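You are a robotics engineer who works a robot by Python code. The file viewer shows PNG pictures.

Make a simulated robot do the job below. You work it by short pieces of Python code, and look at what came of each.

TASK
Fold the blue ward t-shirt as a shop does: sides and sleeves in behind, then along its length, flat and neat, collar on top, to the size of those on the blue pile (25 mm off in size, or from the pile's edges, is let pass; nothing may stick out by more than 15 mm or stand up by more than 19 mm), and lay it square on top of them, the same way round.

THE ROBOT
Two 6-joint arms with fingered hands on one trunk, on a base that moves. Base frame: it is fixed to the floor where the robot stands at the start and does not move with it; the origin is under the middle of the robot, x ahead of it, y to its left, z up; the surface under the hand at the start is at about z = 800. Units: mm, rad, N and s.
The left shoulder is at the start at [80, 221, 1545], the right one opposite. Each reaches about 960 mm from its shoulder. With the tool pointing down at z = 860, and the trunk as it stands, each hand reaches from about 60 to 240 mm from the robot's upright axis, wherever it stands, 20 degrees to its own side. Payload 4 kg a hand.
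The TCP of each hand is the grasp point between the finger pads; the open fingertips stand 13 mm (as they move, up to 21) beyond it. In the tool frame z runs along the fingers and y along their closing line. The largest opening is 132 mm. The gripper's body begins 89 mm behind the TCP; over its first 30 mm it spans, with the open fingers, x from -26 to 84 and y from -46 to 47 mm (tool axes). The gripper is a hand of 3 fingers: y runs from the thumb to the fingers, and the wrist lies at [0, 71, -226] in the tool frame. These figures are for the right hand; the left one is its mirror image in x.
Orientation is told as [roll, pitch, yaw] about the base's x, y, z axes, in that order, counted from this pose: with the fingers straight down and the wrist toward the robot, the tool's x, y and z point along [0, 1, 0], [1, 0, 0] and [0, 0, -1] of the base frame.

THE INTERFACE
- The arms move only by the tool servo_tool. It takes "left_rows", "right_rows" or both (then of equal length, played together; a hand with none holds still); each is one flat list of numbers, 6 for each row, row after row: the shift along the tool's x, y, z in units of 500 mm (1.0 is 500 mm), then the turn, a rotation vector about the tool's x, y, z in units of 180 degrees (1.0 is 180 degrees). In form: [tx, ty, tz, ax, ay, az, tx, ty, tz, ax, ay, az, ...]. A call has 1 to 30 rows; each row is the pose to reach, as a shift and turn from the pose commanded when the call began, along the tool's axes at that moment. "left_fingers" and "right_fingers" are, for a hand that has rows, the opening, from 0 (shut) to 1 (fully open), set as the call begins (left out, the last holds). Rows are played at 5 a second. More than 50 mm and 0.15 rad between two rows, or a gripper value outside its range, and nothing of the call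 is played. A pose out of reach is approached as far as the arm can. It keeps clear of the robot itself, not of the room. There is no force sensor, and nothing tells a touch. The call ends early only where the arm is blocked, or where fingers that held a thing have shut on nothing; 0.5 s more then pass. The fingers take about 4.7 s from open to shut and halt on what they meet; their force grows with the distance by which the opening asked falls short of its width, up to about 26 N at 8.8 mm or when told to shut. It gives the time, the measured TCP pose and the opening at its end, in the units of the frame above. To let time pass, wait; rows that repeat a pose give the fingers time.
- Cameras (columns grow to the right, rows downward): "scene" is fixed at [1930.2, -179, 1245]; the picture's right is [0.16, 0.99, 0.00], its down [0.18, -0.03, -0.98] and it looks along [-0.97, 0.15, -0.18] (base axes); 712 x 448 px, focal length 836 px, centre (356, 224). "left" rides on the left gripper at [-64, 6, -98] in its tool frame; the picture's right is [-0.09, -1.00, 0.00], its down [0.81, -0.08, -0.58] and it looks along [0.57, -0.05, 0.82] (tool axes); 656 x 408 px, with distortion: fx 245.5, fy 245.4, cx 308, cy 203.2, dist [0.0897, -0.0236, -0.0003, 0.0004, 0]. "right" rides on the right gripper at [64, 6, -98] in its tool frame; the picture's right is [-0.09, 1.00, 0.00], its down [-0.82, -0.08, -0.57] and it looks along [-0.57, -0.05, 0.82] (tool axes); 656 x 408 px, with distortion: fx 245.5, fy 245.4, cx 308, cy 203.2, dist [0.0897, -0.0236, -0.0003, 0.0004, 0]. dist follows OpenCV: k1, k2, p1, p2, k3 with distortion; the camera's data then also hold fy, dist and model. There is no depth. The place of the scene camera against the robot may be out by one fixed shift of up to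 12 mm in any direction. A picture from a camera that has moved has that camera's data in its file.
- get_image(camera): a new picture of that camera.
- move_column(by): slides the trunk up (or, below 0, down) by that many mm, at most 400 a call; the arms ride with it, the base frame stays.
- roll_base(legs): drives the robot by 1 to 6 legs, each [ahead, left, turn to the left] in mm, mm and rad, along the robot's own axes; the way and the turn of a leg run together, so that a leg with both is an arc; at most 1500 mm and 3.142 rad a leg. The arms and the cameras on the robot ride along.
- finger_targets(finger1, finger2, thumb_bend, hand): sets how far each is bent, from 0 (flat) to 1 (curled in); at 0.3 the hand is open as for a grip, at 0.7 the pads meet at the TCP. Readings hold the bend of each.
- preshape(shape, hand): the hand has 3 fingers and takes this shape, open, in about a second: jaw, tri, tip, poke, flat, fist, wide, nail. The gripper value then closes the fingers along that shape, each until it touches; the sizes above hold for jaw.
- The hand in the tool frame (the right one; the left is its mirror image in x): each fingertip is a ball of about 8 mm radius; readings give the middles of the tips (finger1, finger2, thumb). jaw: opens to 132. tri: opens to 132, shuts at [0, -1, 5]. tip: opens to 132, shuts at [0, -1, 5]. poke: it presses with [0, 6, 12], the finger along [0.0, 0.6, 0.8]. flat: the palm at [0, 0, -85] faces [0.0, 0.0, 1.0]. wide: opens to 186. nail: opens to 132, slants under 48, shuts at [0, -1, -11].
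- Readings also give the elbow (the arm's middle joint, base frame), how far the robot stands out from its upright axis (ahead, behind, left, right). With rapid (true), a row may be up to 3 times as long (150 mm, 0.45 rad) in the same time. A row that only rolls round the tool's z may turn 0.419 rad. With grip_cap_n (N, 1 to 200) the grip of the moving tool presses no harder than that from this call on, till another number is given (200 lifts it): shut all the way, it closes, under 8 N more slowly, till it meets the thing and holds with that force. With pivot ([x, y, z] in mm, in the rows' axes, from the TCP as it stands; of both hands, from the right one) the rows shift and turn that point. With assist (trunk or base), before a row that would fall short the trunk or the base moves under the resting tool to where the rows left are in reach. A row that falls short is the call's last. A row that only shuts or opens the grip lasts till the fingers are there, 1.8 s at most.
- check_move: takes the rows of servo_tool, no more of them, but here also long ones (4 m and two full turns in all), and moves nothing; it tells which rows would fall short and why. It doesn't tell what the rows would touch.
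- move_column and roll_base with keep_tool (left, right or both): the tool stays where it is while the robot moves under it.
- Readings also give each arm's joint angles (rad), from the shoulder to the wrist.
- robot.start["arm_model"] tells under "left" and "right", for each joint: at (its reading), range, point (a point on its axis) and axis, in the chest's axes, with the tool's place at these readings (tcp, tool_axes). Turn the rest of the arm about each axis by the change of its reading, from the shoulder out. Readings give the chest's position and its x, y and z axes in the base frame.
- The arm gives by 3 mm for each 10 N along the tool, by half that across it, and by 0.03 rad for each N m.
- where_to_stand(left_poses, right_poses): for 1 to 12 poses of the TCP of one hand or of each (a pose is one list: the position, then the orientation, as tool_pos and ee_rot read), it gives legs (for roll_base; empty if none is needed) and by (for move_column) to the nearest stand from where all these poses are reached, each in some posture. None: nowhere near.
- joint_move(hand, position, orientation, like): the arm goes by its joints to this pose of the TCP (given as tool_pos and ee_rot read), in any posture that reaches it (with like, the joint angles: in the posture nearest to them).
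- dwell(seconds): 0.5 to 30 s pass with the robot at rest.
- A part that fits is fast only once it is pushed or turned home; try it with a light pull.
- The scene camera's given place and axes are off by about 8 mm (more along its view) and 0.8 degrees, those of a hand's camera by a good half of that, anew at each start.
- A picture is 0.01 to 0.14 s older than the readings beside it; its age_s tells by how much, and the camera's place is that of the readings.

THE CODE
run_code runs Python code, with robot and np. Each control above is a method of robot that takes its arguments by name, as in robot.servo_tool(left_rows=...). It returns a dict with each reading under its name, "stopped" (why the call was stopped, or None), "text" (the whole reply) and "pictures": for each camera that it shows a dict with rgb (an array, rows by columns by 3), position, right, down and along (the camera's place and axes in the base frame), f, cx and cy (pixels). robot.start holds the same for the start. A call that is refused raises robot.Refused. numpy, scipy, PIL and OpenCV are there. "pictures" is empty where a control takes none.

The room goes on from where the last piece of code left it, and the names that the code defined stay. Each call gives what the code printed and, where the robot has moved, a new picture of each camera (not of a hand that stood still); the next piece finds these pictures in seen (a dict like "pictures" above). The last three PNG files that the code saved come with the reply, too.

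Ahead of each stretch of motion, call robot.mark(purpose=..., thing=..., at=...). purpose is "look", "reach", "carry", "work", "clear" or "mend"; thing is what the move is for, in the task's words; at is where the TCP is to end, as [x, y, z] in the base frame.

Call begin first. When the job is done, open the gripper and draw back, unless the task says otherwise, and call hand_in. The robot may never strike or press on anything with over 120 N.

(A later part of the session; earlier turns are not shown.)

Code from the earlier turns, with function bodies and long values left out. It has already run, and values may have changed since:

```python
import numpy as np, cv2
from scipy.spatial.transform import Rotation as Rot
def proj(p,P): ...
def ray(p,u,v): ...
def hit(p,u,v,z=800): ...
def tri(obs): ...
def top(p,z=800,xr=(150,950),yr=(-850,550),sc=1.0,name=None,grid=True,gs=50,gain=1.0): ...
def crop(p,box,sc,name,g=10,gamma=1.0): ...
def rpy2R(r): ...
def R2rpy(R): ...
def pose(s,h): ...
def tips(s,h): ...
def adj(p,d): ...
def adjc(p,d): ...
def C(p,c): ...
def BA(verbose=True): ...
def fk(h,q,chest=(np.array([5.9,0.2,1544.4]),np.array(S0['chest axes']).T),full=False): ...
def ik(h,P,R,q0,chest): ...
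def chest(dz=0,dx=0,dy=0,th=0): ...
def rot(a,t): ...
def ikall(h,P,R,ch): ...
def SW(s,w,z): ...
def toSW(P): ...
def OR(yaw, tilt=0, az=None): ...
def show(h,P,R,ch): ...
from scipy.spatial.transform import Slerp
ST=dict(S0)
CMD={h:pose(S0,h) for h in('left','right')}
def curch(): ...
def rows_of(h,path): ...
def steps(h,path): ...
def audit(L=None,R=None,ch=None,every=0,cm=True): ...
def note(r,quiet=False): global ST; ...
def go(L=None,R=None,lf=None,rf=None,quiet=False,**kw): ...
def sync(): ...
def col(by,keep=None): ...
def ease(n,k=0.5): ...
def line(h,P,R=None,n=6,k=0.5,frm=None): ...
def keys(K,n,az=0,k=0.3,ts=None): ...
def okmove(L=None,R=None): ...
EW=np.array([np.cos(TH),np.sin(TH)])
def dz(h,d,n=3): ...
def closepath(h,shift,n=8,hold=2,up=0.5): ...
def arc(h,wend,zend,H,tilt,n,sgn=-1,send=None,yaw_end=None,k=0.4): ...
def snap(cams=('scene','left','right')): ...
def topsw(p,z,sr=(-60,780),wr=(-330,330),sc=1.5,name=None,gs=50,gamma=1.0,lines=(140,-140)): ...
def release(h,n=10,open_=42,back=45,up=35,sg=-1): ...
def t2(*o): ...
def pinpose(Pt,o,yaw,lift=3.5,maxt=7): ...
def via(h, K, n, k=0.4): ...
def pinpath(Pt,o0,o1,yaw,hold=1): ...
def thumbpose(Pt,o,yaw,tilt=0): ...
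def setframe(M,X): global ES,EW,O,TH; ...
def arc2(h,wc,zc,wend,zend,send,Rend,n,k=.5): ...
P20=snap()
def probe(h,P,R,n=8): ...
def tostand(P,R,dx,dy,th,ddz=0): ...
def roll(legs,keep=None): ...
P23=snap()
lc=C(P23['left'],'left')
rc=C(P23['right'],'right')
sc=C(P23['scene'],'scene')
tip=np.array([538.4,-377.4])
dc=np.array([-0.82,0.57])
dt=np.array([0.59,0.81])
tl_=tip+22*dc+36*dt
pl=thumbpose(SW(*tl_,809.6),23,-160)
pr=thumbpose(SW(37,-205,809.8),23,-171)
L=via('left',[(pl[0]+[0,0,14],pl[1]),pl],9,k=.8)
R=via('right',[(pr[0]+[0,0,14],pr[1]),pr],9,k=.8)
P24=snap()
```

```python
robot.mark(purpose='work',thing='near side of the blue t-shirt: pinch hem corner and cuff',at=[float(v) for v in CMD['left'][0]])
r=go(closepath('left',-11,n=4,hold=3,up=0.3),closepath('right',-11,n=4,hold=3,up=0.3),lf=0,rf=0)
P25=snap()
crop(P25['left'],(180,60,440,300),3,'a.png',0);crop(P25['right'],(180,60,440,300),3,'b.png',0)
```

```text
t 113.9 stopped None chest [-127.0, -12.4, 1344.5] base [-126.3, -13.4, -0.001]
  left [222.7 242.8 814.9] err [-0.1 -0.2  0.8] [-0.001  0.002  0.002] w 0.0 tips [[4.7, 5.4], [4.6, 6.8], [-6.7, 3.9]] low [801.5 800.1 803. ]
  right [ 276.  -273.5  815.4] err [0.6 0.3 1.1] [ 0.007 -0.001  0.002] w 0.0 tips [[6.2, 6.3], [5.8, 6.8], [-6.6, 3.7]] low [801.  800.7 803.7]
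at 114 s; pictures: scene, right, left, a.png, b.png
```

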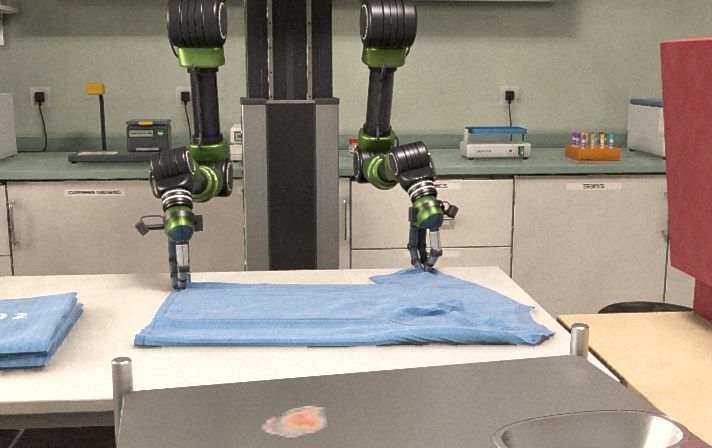

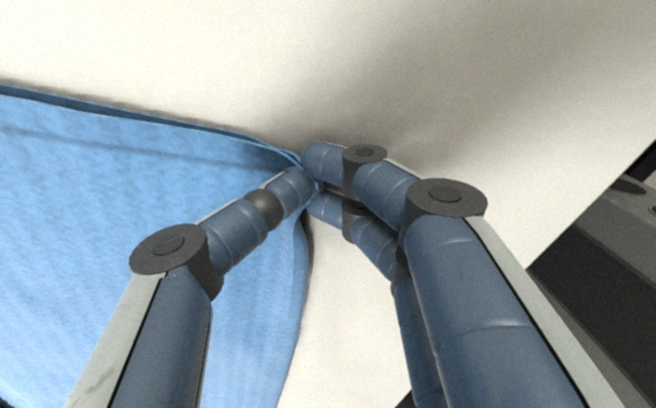

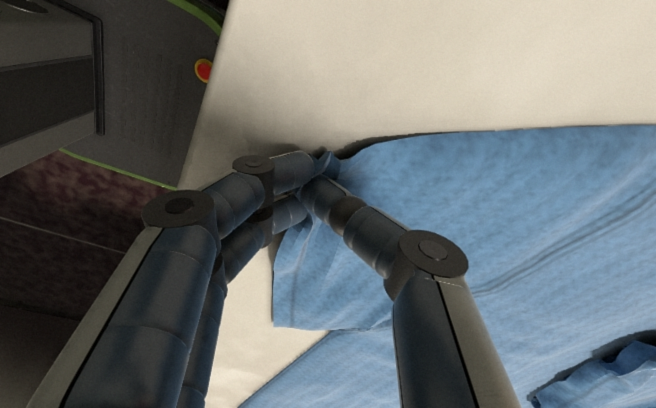

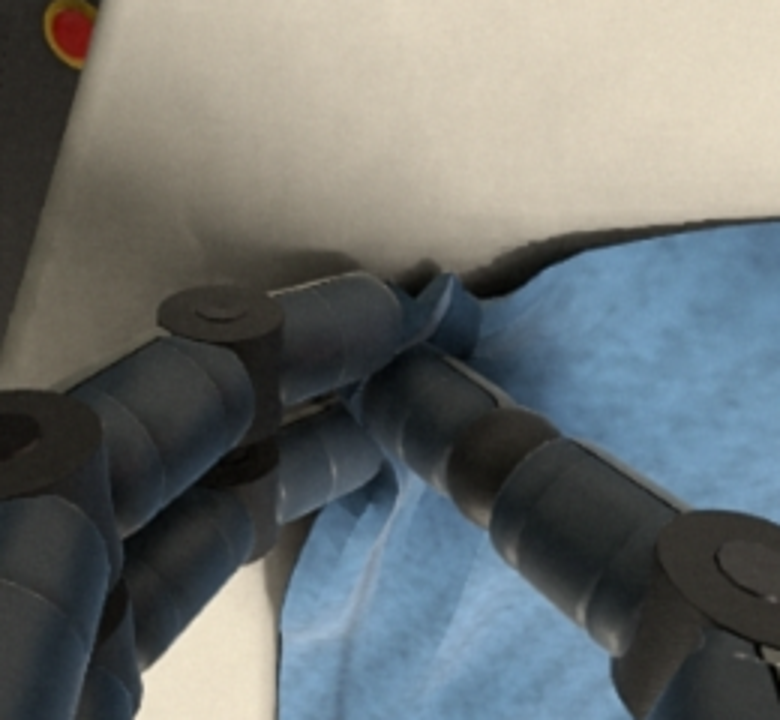

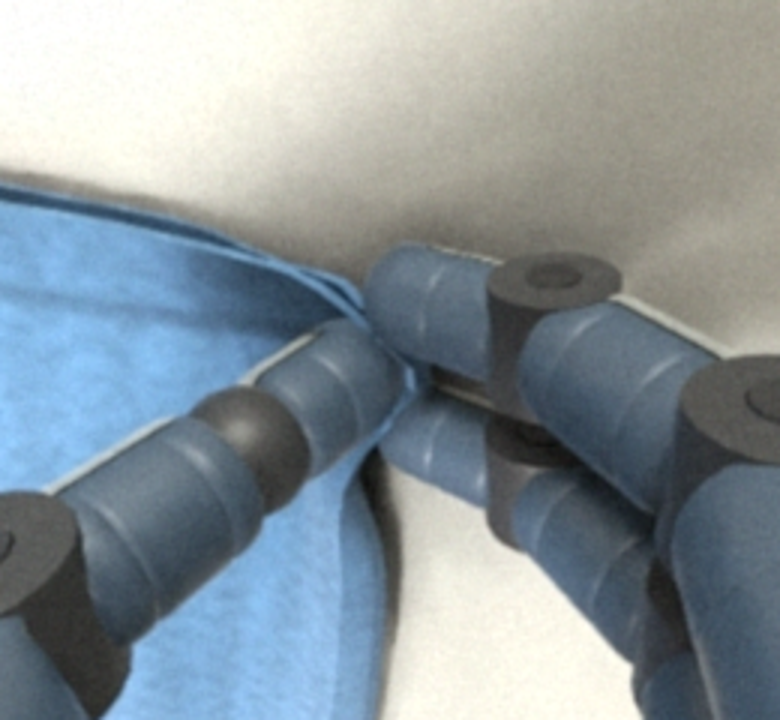

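```python
print(toSW(CMD['left'][0]),toSW(CMD['right'][0]))
def arc3(h,wend,zend,send,Rend,H,n,k=.4,pw=1.0):
    p,R=CMD[h];s0,w0=toSW(p);sl=Slerp([0,1],Rot.from_matrix([R,Rend]));out=[]
    for t in ease(n,k):
        a=np.pi*t;u=(1-np.cos(a))/2
        out.append((SW(s0+(send-s0)*u,w0+(wend-w0)*u,p[2]+(zend-p[2])*t+H*np.sin(a)),sl(min(t,1)**pw).as_matrix()))
    return out
LA=arc3('left',46,834,534,OR(-170,6,171),186,26,pw=2.5);RA=arc3('right',-53,824,36,OR(-177,12,171),74,26,pw=1.5)
audit(LA,RA,every=6,cm=False)
if okmove(LA,RA):
    robot.mark(purpose='work',thing='fold the near side and sleeve of the blue t-shirt in',at=[float(v) for v in LA[-1][0]])
    r=go(LA[:11],RA[:11])
    P26=snap();crop(P26['scene'],(90,150,560,390),3,'c.png',0)
```

```text
[ 537.041 -344.034] [  34.115 -214.051]
left [223. 243. 829.] q [ 0.05 -0.46  2.33 -0.2  -1.2  -2.84] m 0.17 el [-185.  202.  992.] wr [ 153.  219. 1057.]
left [272. 235. 943.] q [ 0.01 -0.16  2.47 -0.21 -1.64 -2.9 ] m 0.09 el [-76. 208. 969.] wr [ 202.  211. 1172.]
left [ 415.  212. 1010.] q [-0.05  0.32  2.13 -0.24 -1.79 -2.91] m 0.09 el [ 101.  201. 1001.] wr [ 348.  190. 1240.]
left [559. 189. 954.] q [-0.07  0.57  1.5  -0.21 -1.47 -2.86] m 0.14 el [ 182.  192. 1051.] wr [ 498.  170. 1185.]
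left [607. 181. 848.] q [-0.07  0.68  1.   -0.19 -1.11 -2.86] m 0.14 el [ 213.  189. 1079.] wr [ 556.  165. 1082.]
left [608. 181. 834.] q [-0.07  0.69  0.95 -0.19 -1.07 -2.87] m 0.13 el [ 215.  189. 1081.] wr [ 558.  165. 1068.]
left 26 step 28.3 0.015 min margin 0.08 at 10 max dq 0.11
right [ 276. -274.  820.] q [ 0.2  -0.31  2.2   0.24 -1.24  2.78] m 0.22 el [-128. -218.  976.] wr [ 202. -285. 1049.]
right [ 296. -277.  866.] q [ 0.19 -0.2   2.25  0.21 -1.41  2.84] m 0.16 el [ -87. -226.  970.] wr [ 227. -287. 1096.]
right [ 355. -285.  893.] q [ 0.18  0.02  2.12  0.19 -1.55  2.9 ] m 0.10 el [  -5. -241.  971.] wr [ 298. -295. 1126.]
right [ 415. -293.  871.] q [ 0.17  0.19  1.85  0.16 -1.51  2.93] m 0.07 el [  55. -251.  984.] wr [ 372. -304. 1107.]
right [ 435. -296.  830.] q [ 0.16  0.24  1.66  0.14 -1.42  2.95] m 0.05 el [  75. -254.  991.] wr [ 406. -307. 1067.]
right [ 435. -296.  824.] q [ 0.16  0.25  1.64  0.14 -1.41  2.96] m 0.05 el [  76. -254.  991.] wr [ 408. -307. 1062.]
right 26 step 11.7 0.013 min margin 0.05 at 25 max dq 0.05
t 117.0 stopped None chest [-124.8, -12.7, 1344.5] base [-126.2, -13.4, -0.001]
  left [360.6 220.2 999.5] err [ 0.1 -0.7 -1. ] [0.001 0.004 0.003] w 0.0 tips [[4.7, 5.4], [4.6, 6.8], [-6.7, 3.9]] low [986.3 984.7 987.5]
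  right [ 333.  -281.9  888.3] err [ 0.5 -0.1 -0.9] [ 0.008  0.    -0.001] w 0.0 tips [[6.2, 6.3], [5.8, 6.8], [-6.6, 3.7]] low [874.1 874.  876.3]
at 118 s; pictures: scene, right, left, c.png
```

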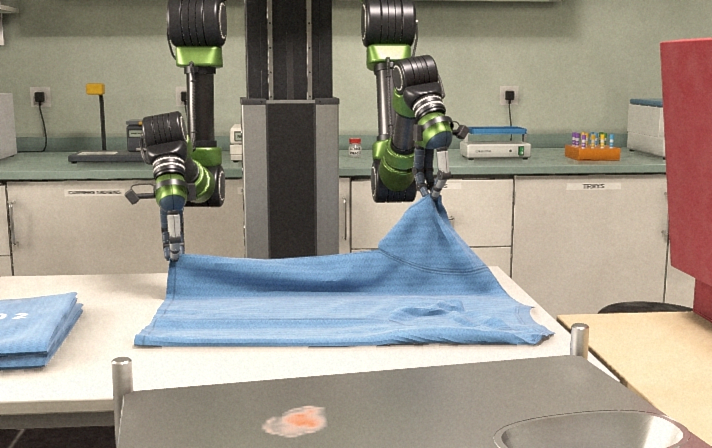

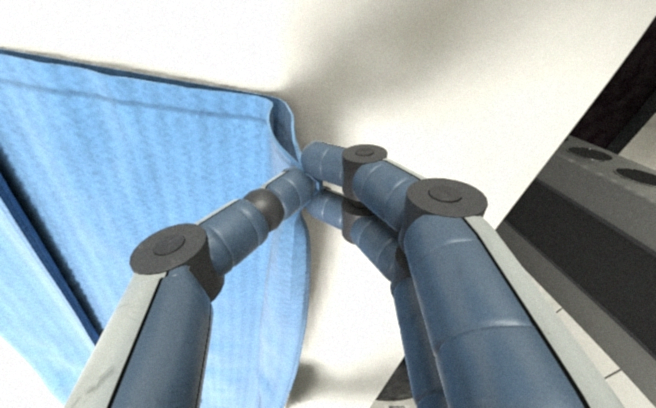

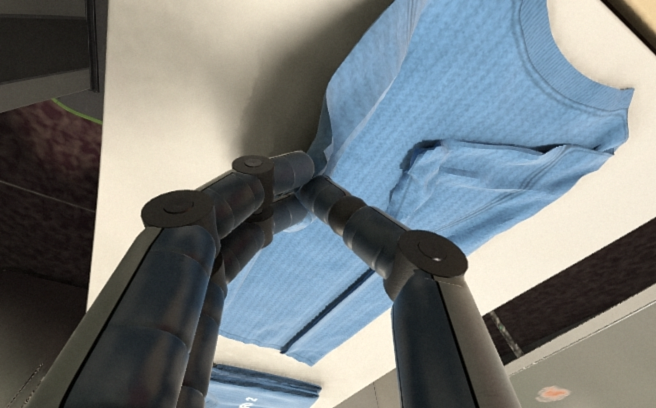

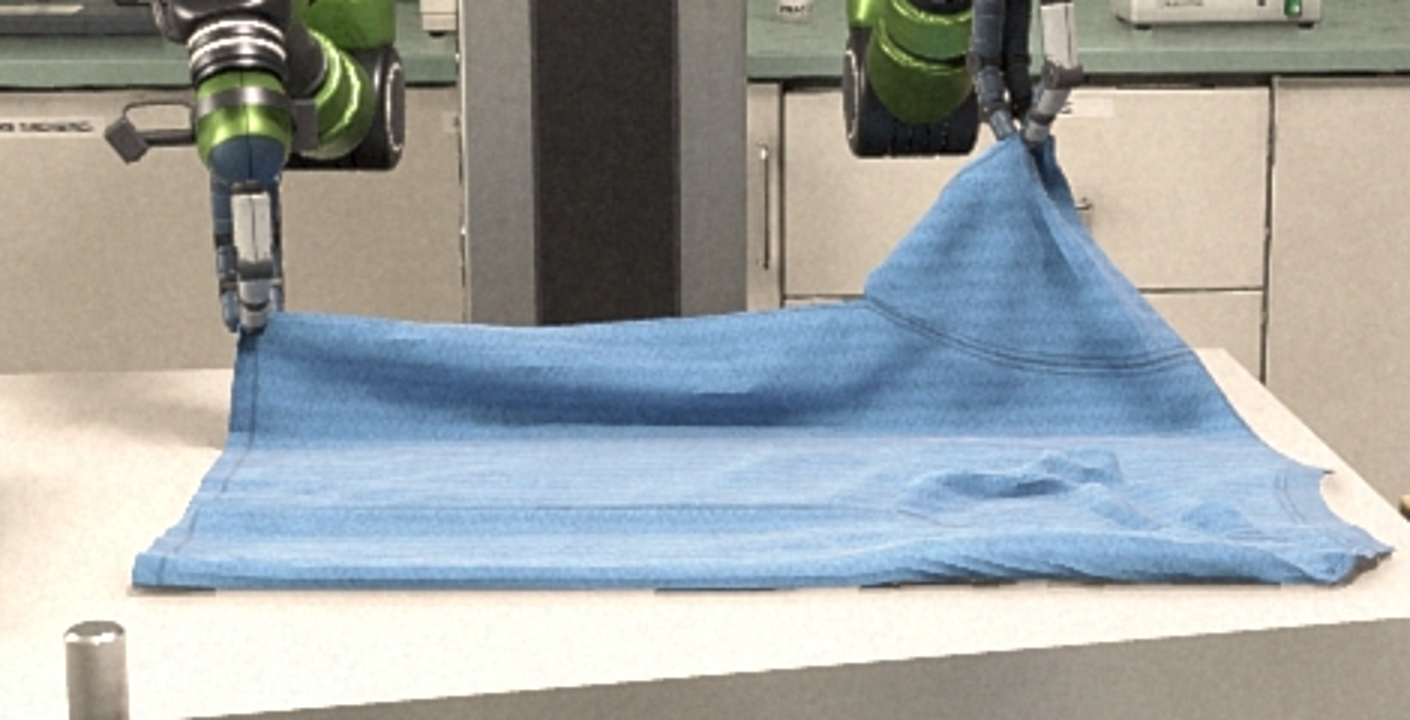

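```python
r=go(LA[11:],RA[11:])
P27=snap();crop(P27['scene'],(90,220,560,390),3,'c.png',0)
topsw(C(P27['right'],'right'),808,sr=(-40,600),wr=(-200,200),sc=2,name='b.png',gs=20)
topsw(C(P27['left'],'left'),808,sr=(100,740),wr=(-200,200),sc=2,name='a.png',gs=20)
```

```text
t 121.3 stopped None chest [-123.1, -12.9, 1344.6] base [-126.3, -13.4, -0.001]
  left [608.4 180.1 832.2] err [ 0.4 -1.  -1.8] [0.002 0.004 0.001] w 0.0 tips [[4.7, 5.4], [4.6, 6.8], [-6.7, 3.9]] low [819.8 817.5 819.6]
  right [ 435.3 -295.9  822.8] err [ 0.4  0.3 -1.2] [ 0.007 -0.     0.004] w 0.0 tips [[6.2, 6.3], [5.8, 6.8], [-6.6, 3.7]] low [809.3 809.9 809.8]
at 121 s; pictures: scene, right, left, c.png, b.png, a.png
```

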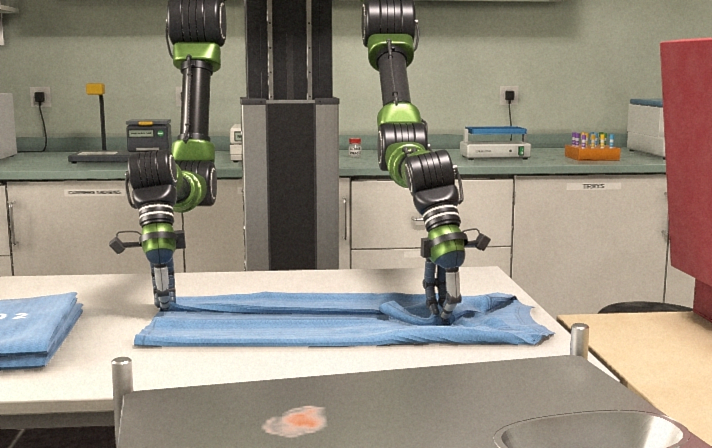

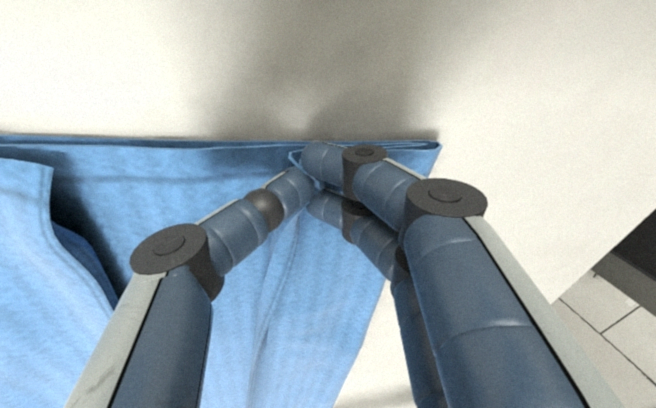

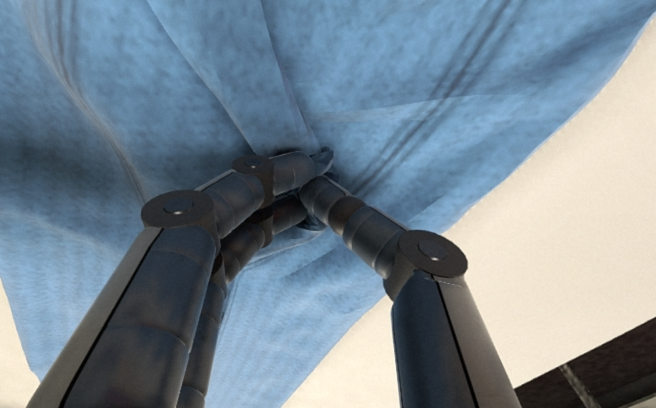

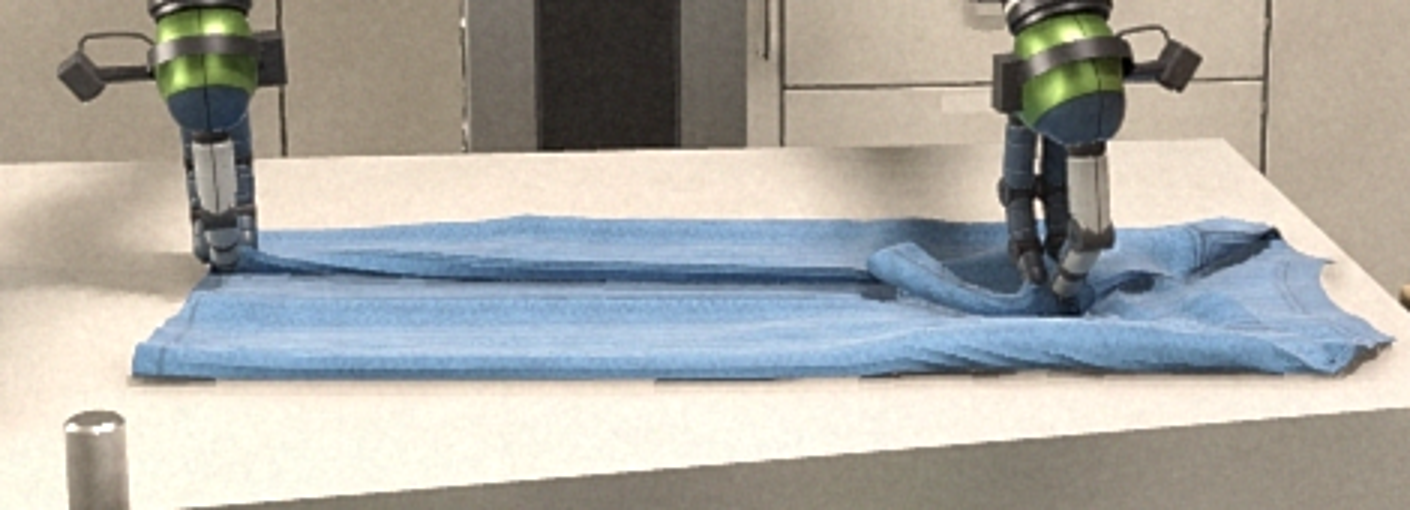

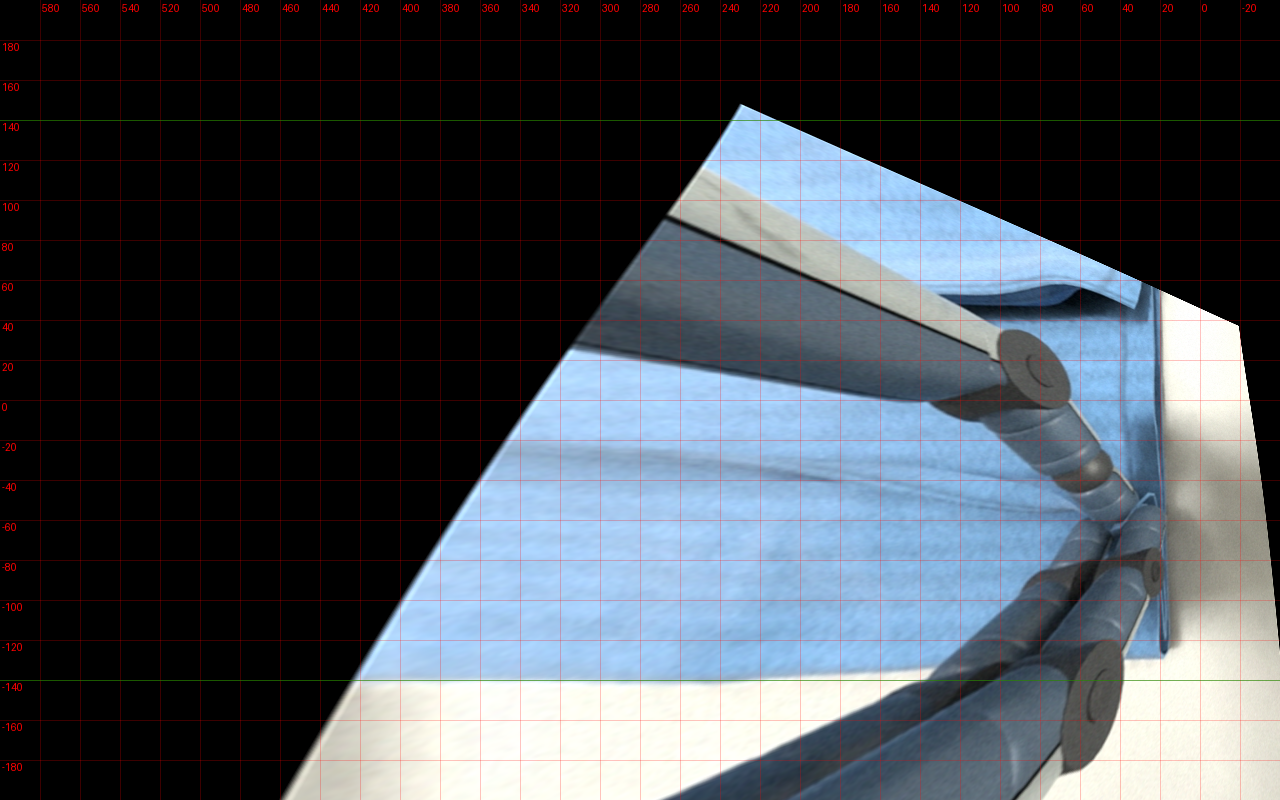

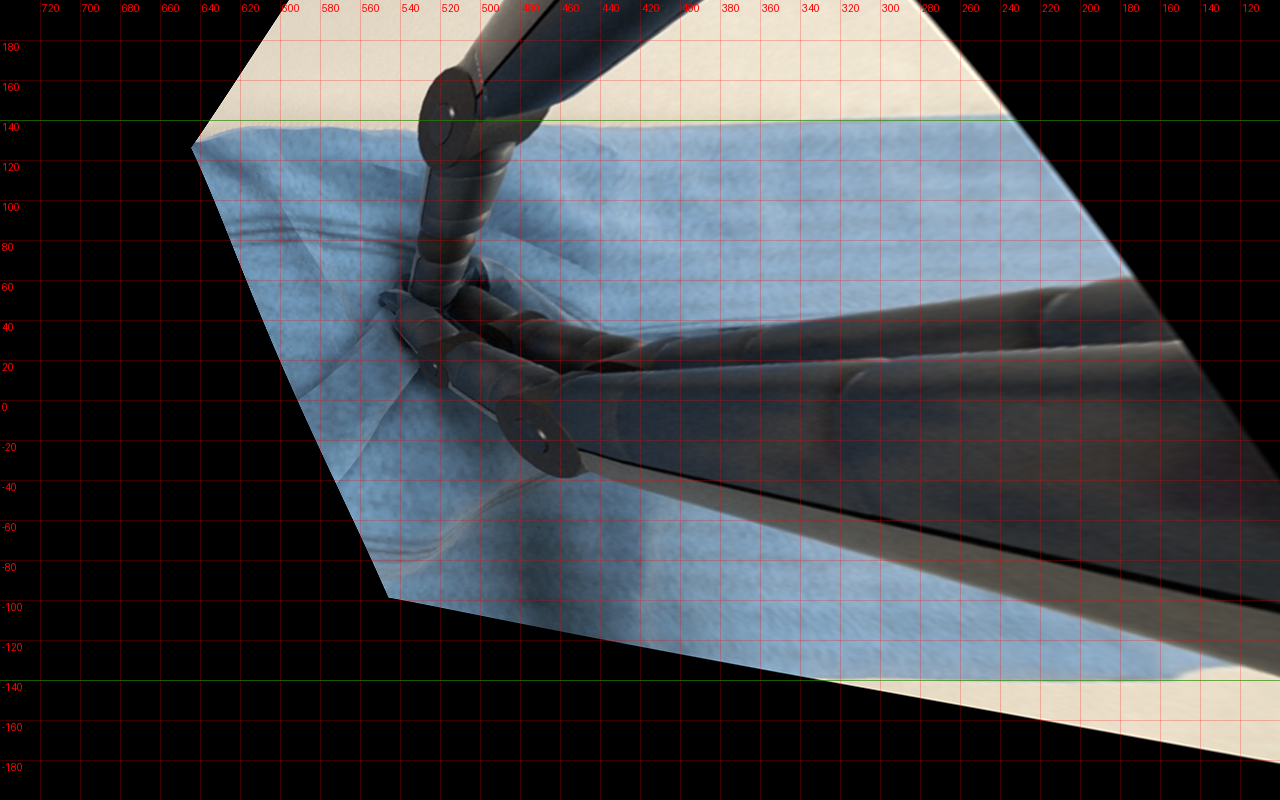

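```python
def rel2(h,d,n=12,glide=42,up=75):
    p,R=CMD[h];d=np.array([*d,0.])
    return via(h,[(p+d*glide*0.5+[0,0,0.5],R),(p+d*glide+[0,0,4],R),(p+d*(glide+10)+[0,0,up],R)],n,k=.2)
L=rel2('left',EW,glide=40,up=85);R=rel2('right',EW,glide=40,up=85)
audit(L,R,cm=False)
if okmove(L,R):
    robot.mark(purpose='clear',thing='near side of the blue t-shirt',at=[float(v) for v in L[-1][0]])
    r=go(L,R,lf=30,rf=30)
P28=snap();crop(P28['scene'],(90,240,560,370),3,'c.png',0,gamma=1.2)
topsw(C(P28['right'],'right'),808,sr=(-40,740),wr=(-200,200),sc=1.7,name='b.png',gs=20)
topsw(C(P28['left'],'left'),810,sr=(100,740),wr=(-200,200),sc=2,name='a.png',gs=20)
```

```text
left 12 step 13.7 0.000 min margin 0.12 at 11 max dq 0.10
right 12 step 13.7 0.000 min margin 0.02 at 11 max dq 0.04
t 125.0 stopped None chest [-122.5, -13.0, 1344.5] base [-126.3, -13.4, -0.001]
  left [657.1 172.7 917.7] err [-0.3 -0.9 -1.3] [0.002 0.002 0.001] w 29.9 tips [[23.2, 4.8], [23.3, 5.0], [-24.0, 4.4]] low [907.7 906.6 902.9]
  right [ 484.9 -303.6  907.4] err [ 0.5  0.2 -1.6] [0.007 0.002 0.004] w 31.1 tips [[22.4, 4.9], [22.9, 4.6], [-25.0, 3.9]] low [898.6 900.2 890.5]
at 125 s; pictures: scene, right, left, c.png, b.png, a.png
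```

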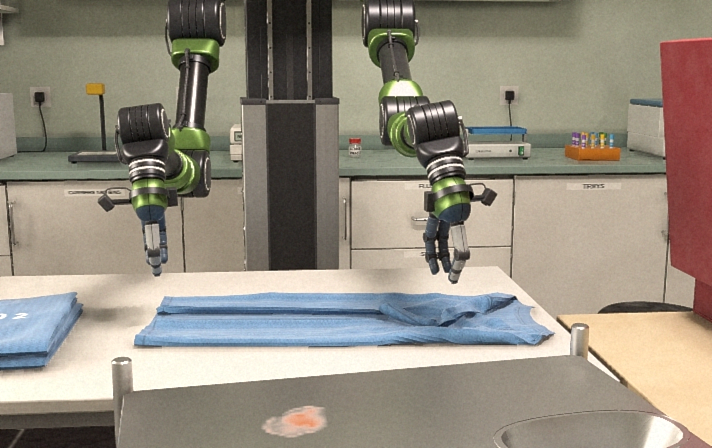

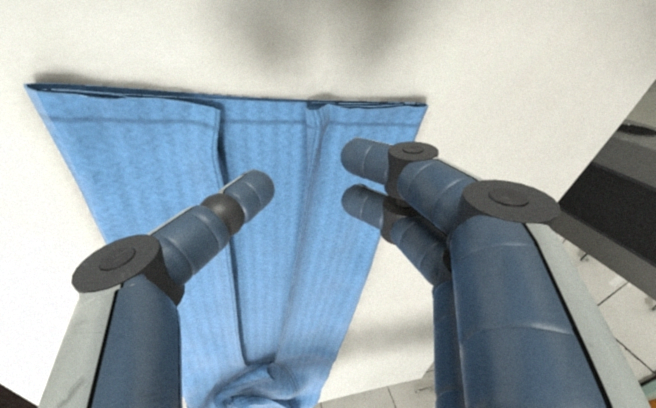

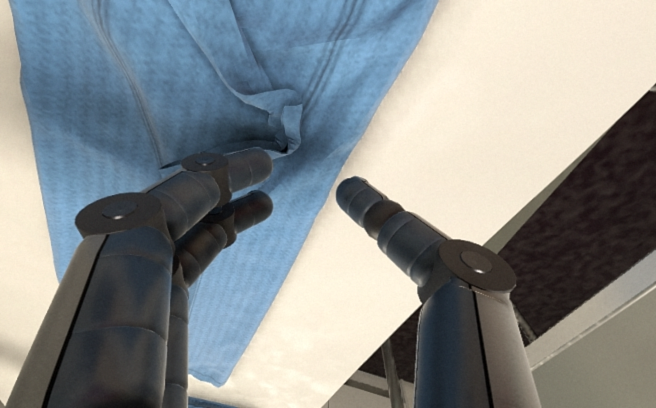

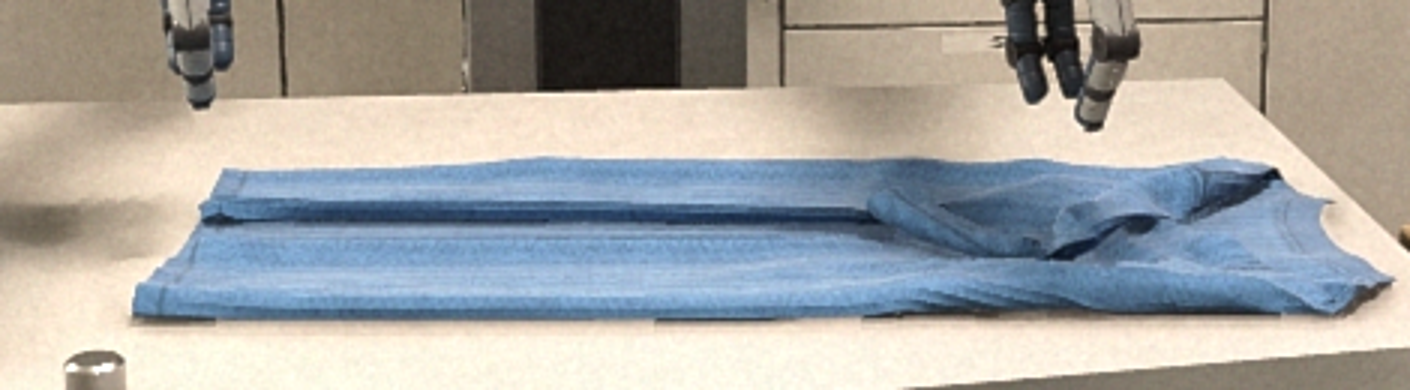

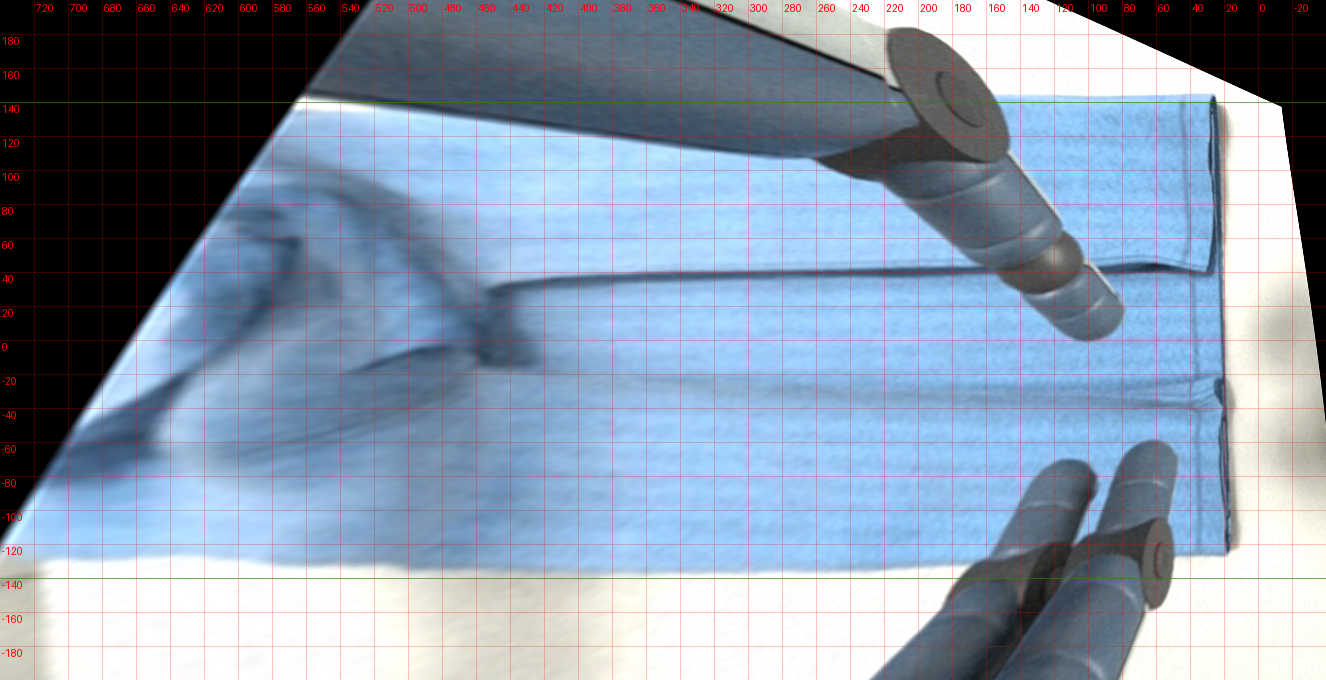

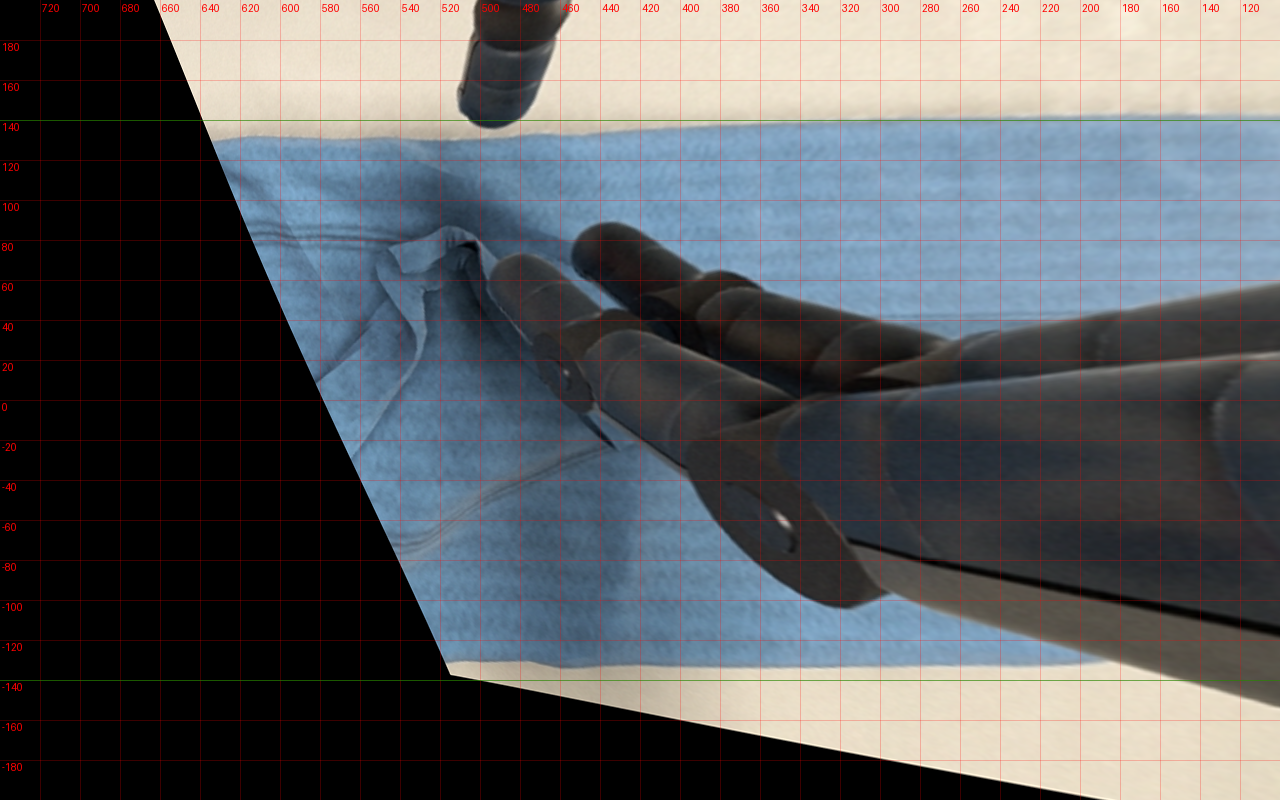

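```python
acc=np.mean([robot.get_image(camera='scene')['pictures']['scene']['rgb'].astype(float) for _ in range(3)],0).astype(np.uint8)
crop(acc,(365,280,560,350),7,'c.png',10,gamma=1.3)
crop(P28['left'],(120,0,360,230),5,'a.png',10,gamma=1.1)
crop(P28['right'],(190,340,340,408),8,'b.png',10,gamma=1.5)
```

```text
at 125 s; pictures: c.png, a.png, b.png
```

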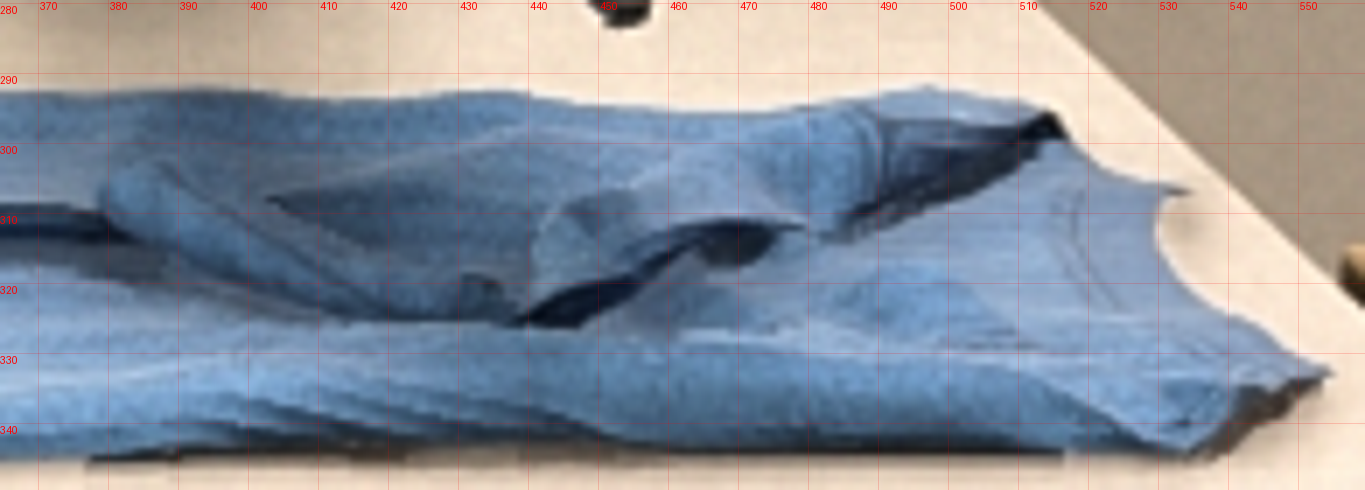

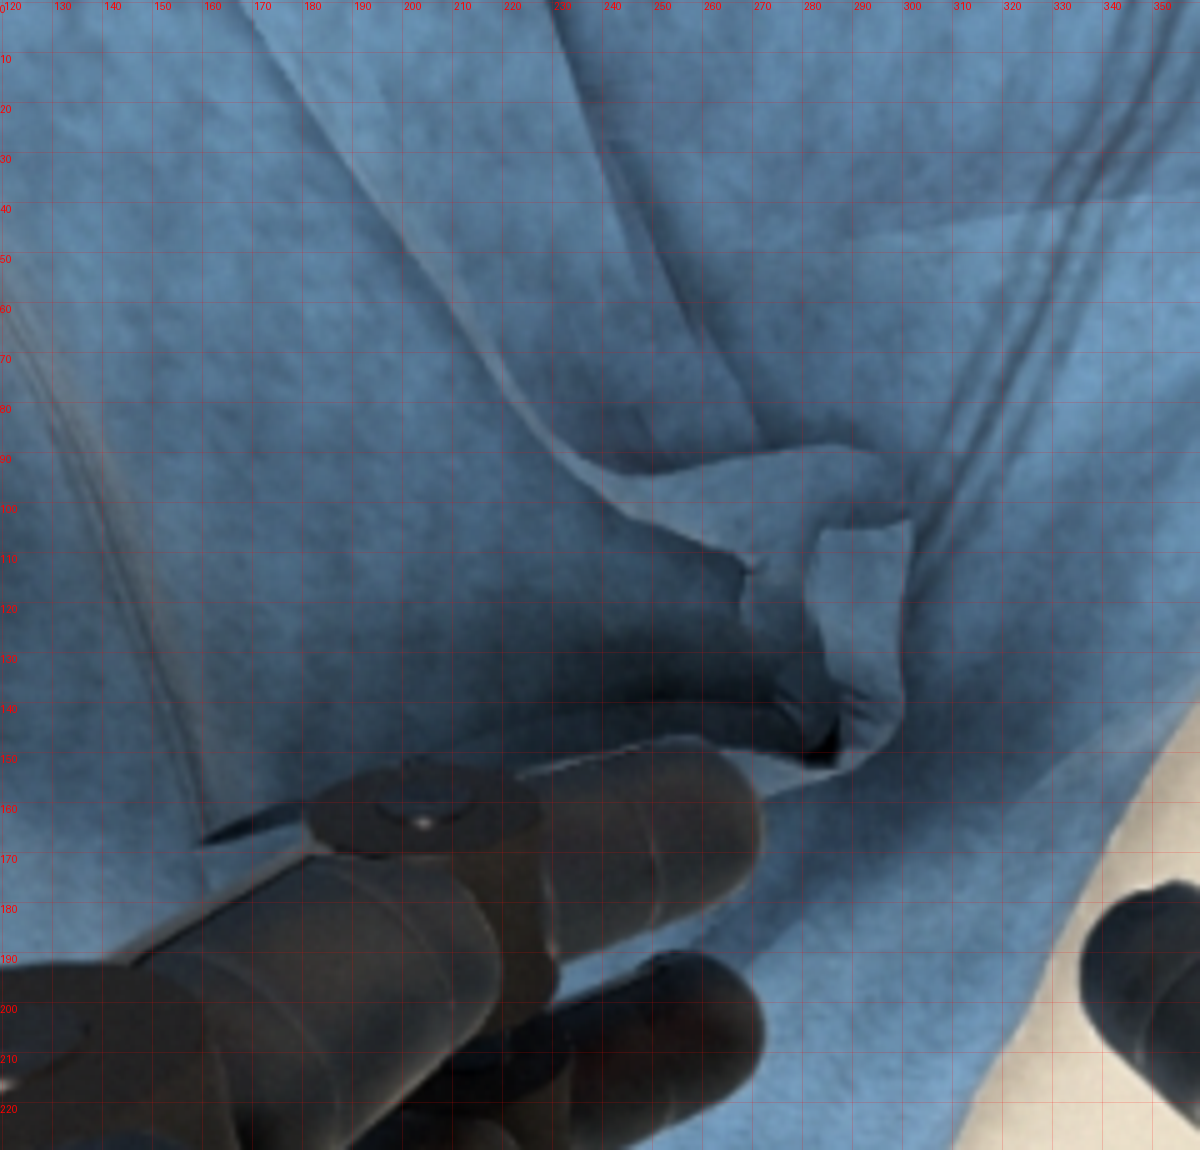

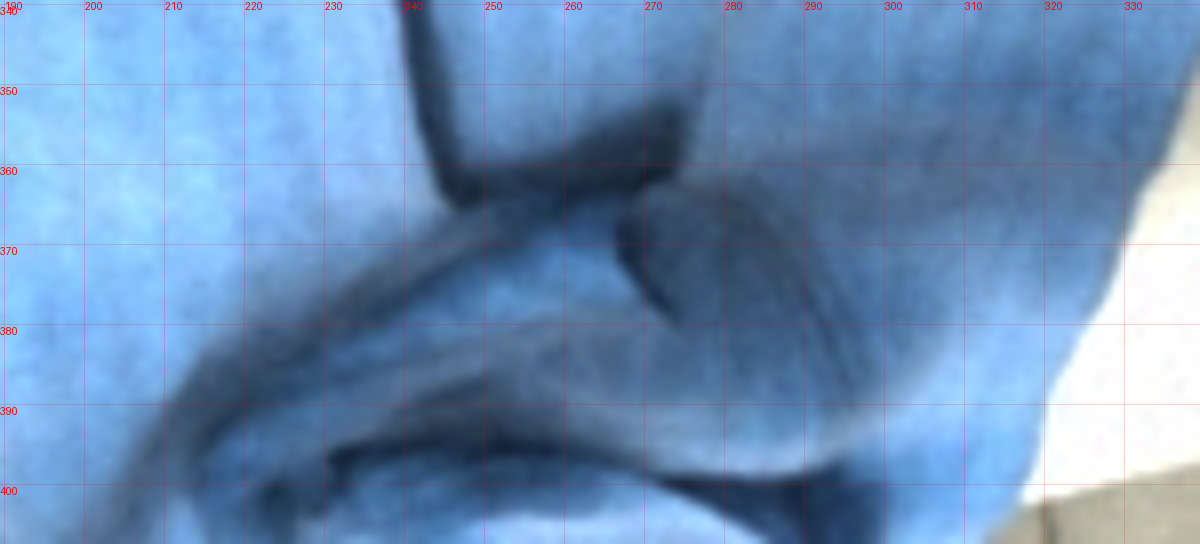

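```python
sc=C(P28['scene'],'scene');lc=C(P28['left'],'left');rc=C(P28['right'],'right')
print('cuff corner',t2((sc,387,303),(lc,160,168)),t2((sc,387,303),(rc,274,381)),t2((lc,160,168),(rc,274,381)))
print('tip',t2((sc,432,319),(lc,284,106)))
print('ridge end',t2((sc,441,312),(lc,243,99)))
for uv in[(200,48),(170,3),(225,82)]:
    for z in(815,825,835): X=hit(lc,*uv,z);print(uv,z,toSW(X).round(),proj(sc,X).round(1))
for s_,w_ in[(435,-10),(470,30),(510,70),(560,-40),(660,-75)]: print((s_,w_),proj(sc,[SW(s_,w_,z) for z in(805,815,825,835)]).round(1).tolist())
```

```text
cuff corner (array([442.1, -17. ]), np.float64(826.8), [[1.3, 1.3], [-2.6, 2.8]]) (array([440.9, -10.5]), np.float64(836.2), [[0.8, -2.8], [-1.0, -3.8]]) (array([453.4, -11.5]), np.float64(836.7), [[-1.8, -0.4], [-0.7, -0.2]])
tip (array([526.2,  61.8]), np.float64(819.1), [[8.1, 2.6], [-9.8, 16.0]])
ridge end (array([532.2,  35.9]), np.float64(827.4), [[1.0, 0.4], [-1.4, 2.2]])
(200, 48) 815 [549.  -3.] [448.9 312.8]
(200, 48) 825 [551.   1.] [450.5 308.1]
(200, 48) 835 [553.   6.] [452.1 303.3]
(170, 3) 815 [565. -25.] [456.2 309.3]
(170, 3) 825 [566. -19.] [457.5 304.8]
(170, 3) 835 [567. -14.] [458.8 300.2]
(225, 82) 815 [536.  18.] [442.7 316.3]
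(225, 82) 825 [538.  21.] [444.7 311.3]
(225, 82) 835 [541.  24.] [446.6 306.3]
(435, -10) [[384.4, 317.3], [384.4, 311.8], [384.5, 306.4], [384.5, 301.0]]
(470, 30) [[405.5, 324.0], [405.6, 318.5], [405.7, 312.9], [405.7, 307.3]]
(510, 70) [[430.8, 331.1], [430.9, 325.4], [431.0, 319.7], [431.1, 314.0]]
(560, -40) [[452.5, 312.2], [452.6, 306.9], [452.7, 301.6], [452.9, 296.3]]
(660, -75) [[504.0, 306.6], [504.1, 301.4], [504.3, 296.2], [504.5, 291.0]]
at 125 s; pictures: none, as the robot has not moved
```

```python
def pat(h,P,R,n=7,hover=32):
    return via(h,[(np.array(P)+[0,0,hover],R),(P,R)],n,k=.8)
robot.mark(purpose='work',thing='pat the near sleeve of the blue t-shirt flat',at=[float(v) for v in SW(466,14,821)])
L=pat('left',SW(466,14,821),OR(-148),12,hover=40)
if okmove(L): r=go(L,lf=40)
L=via('left',[(SW(470,17,850),OR(-149)),(SW(515,48,850),OR(-163)),(SW(520,52,820),OR(-165))],11,k=.8)
if okmove(L): r=go(L)
P29=snap(('scene',));crop(P29['scene'],(365,280,560,350),7,'a.png',10,gamma=1.3)
L=via('left',[(SW(523,47,850),OR(-165)),(SW(560,-15,850),OR(-171)),(SW(564,-20,820),OR(-172))],11,k=.8)
if okmove(L): r=go(L)
L=via('left',[(SW(564,-20,860),OR(-172)),(SW(560,-20,925),OR(-168))],7,k=.6)
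if okmove(L): r=go(L,lf=40)
P29=snap();crop(P29['scene'],(365,280,560,350),7,'c.png',10,gamma=1.3)
```

```text
t 127.8 stopped None chest [-123.7, -13.3, 1344.6] base [-126.3, -13.4, -0.001]
  left [565.4 117.9 821.6] err [-0.7 -0.9  0.6] [ 0.003 -0.001 -0.005] w 39.6 tips [[27.8, 6.0], [27.5, 5.4], [-29.2, 3.9]] low [807.5 808.1 809.8]
  right [ 484.5 -303.8  907.6] err [ 0.1 -0.  -1.4] [ 0.007 -0.     0.004] w 31.1 tips [[22.4, 4.9], [22.9, 4.6], [-25.0, 3.9]] low [898.7 900.3 890.7]
t 130.5 stopped None chest [-123.6, -13.4, 1344.6] base [-126.3, -13.4, -0.001]
  left [611.  165.3 820.6] err [-0.8 -1.1  0.6] [ 0.005 -0.001 -0.005] w 39.9 tips [[27.8, 6.0], [27.5, 5.4], [-29.2, 3.9]] low [806.6 807.1 808.8]
  right [ 484.4 -303.9  907.6] err [ 0.  -0.1 -1.4] [ 0.007 -0.     0.004] w 31.1 tips [[22.4, 4.9], [22.9, 4.6], [-25.0, 3.9]] low [898.7 900.3 890.7]
t 133.0 stopped None chest [-123.8, -13.1, 1344.6] base [-126.3, -13.4, -0.001]
  left [546.4 220.2 820.7] err [-0.8 -0.6  0.7] [0.004 0.001 0.004] w 39.9 tips [[27.8, 6.0], [27.5, 5.4], [-29.2, 3.9]] low [806.7 807.3 808.8]
  right [ 484.6 -303.6  907.7] err [ 0.2  0.2 -1.3] [ 0.007 -0.     0.004] w 31.1 tips [[22.4, 4.9], [22.9, 4.6], [-25.0, 3.9]] low [898.8 900.4 890.8]
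t 135.0 stopped None chest [-123.1, -12.9, 1344.5] base [-126.3, -13.4, -0.001]
  left [545.8 215.9 923.7] err [-0.8 -0.9 -1.3] [ 0.005 -0.003 -0.004] w 40.4 tips [[27.8, 6.0], [27.5, 5.4], [-29.2, 3.9]] low [909.6 910.1 911.9]
  right [ 484.9 -303.5  907.4] err [ 0.5  0.3 -1.6] [0.007 0.002 0.004] w 31.1 tips [[22.4, 4.9], [22.9, 4.6], [-25.0, 3.9]] low [898.6 900.2 890.5]
at 135 s; pictures: scene, left, a.png, c.png
```

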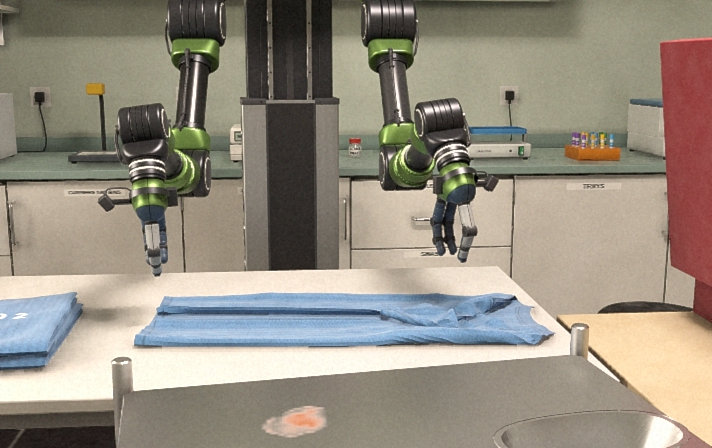

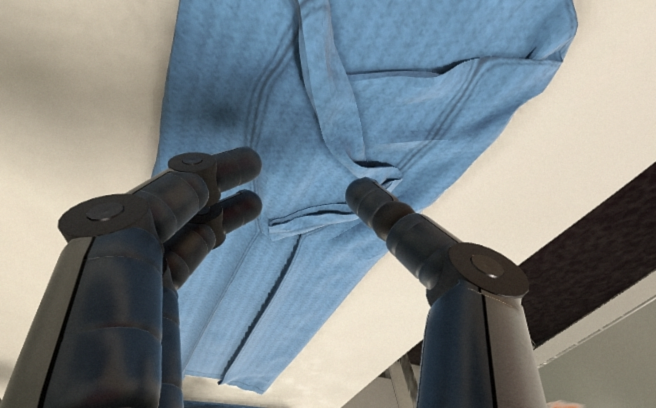

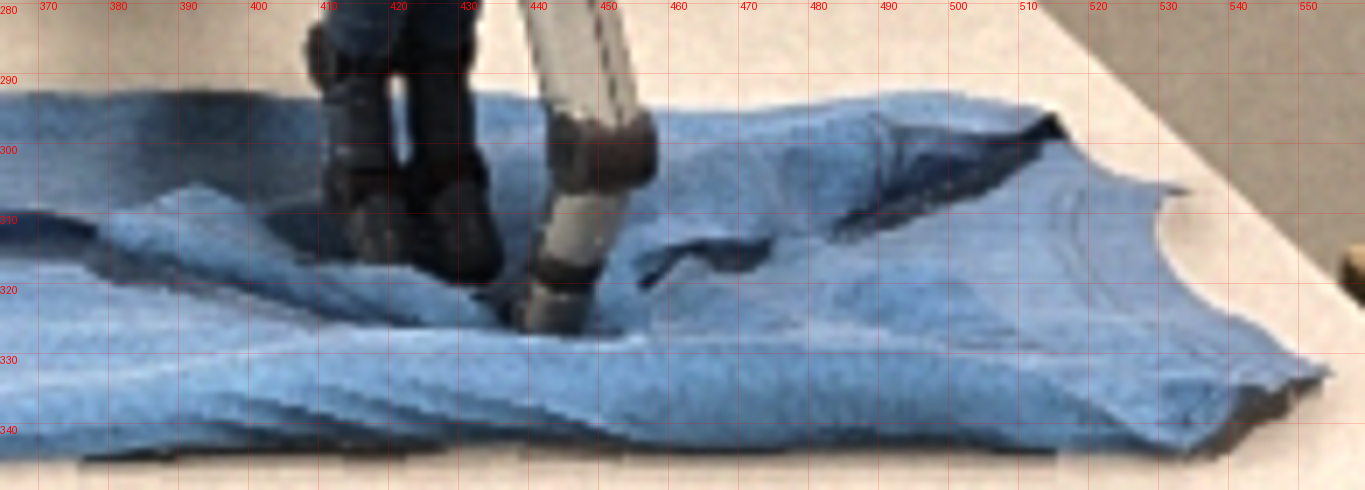

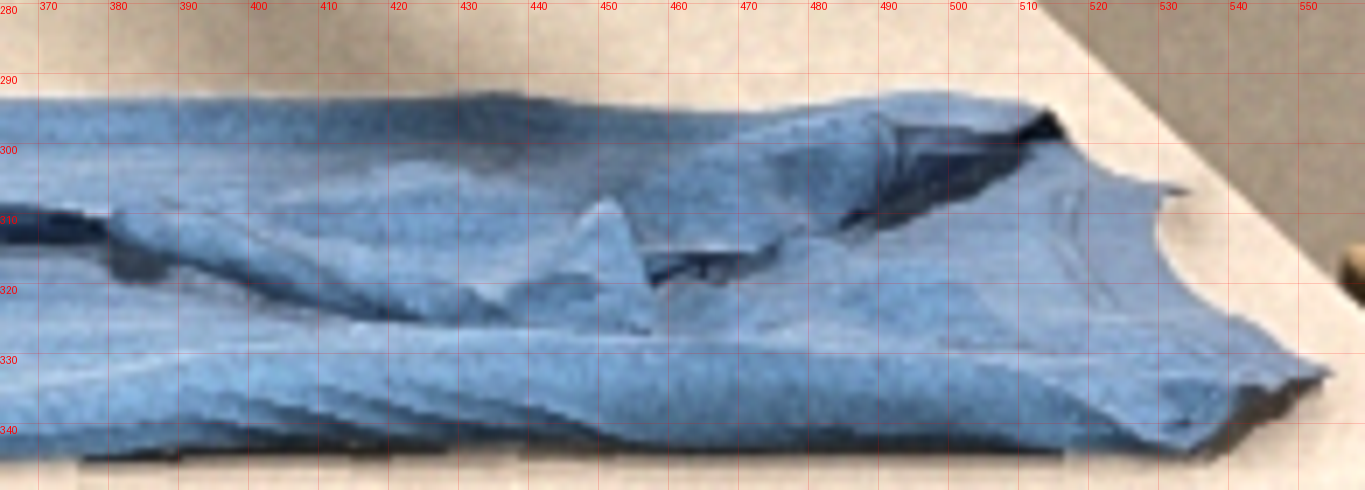

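```python
topsw(C(P29['left'],'left'),815,sr=(380,740),wr=(-160,160),sc=3.3,name='a.png',gs=20,gamma=1.2)
crop(P29['left'],(240,100,460,260),6,'b.png',10)
sc=C(P29['scene'],'scene');lc=C(P29['left'],'left')
for z in(820,828,836): X=hit(sc,451,308,z);print(z,toSW(X),proj(lc,X))
for z in(815,822,830): X=hit(sc,489,296,z);print(z,toSW(X),proj(lc,X))
```

```text
820 [553.995 -15.886] [306.698 133.478]
828 [550.57   11.284] [334.079 154.221]
836 [547.146  38.455] [360.959 174.358]
815 [ 637.975 -112.538] [211.773 -89.984]
822 [633.64  -87.462] [252.221 -51.827]
830 [628.686 -58.803] [295.525 -10.608]
at 135 s; pictures: a.png, b.png
```

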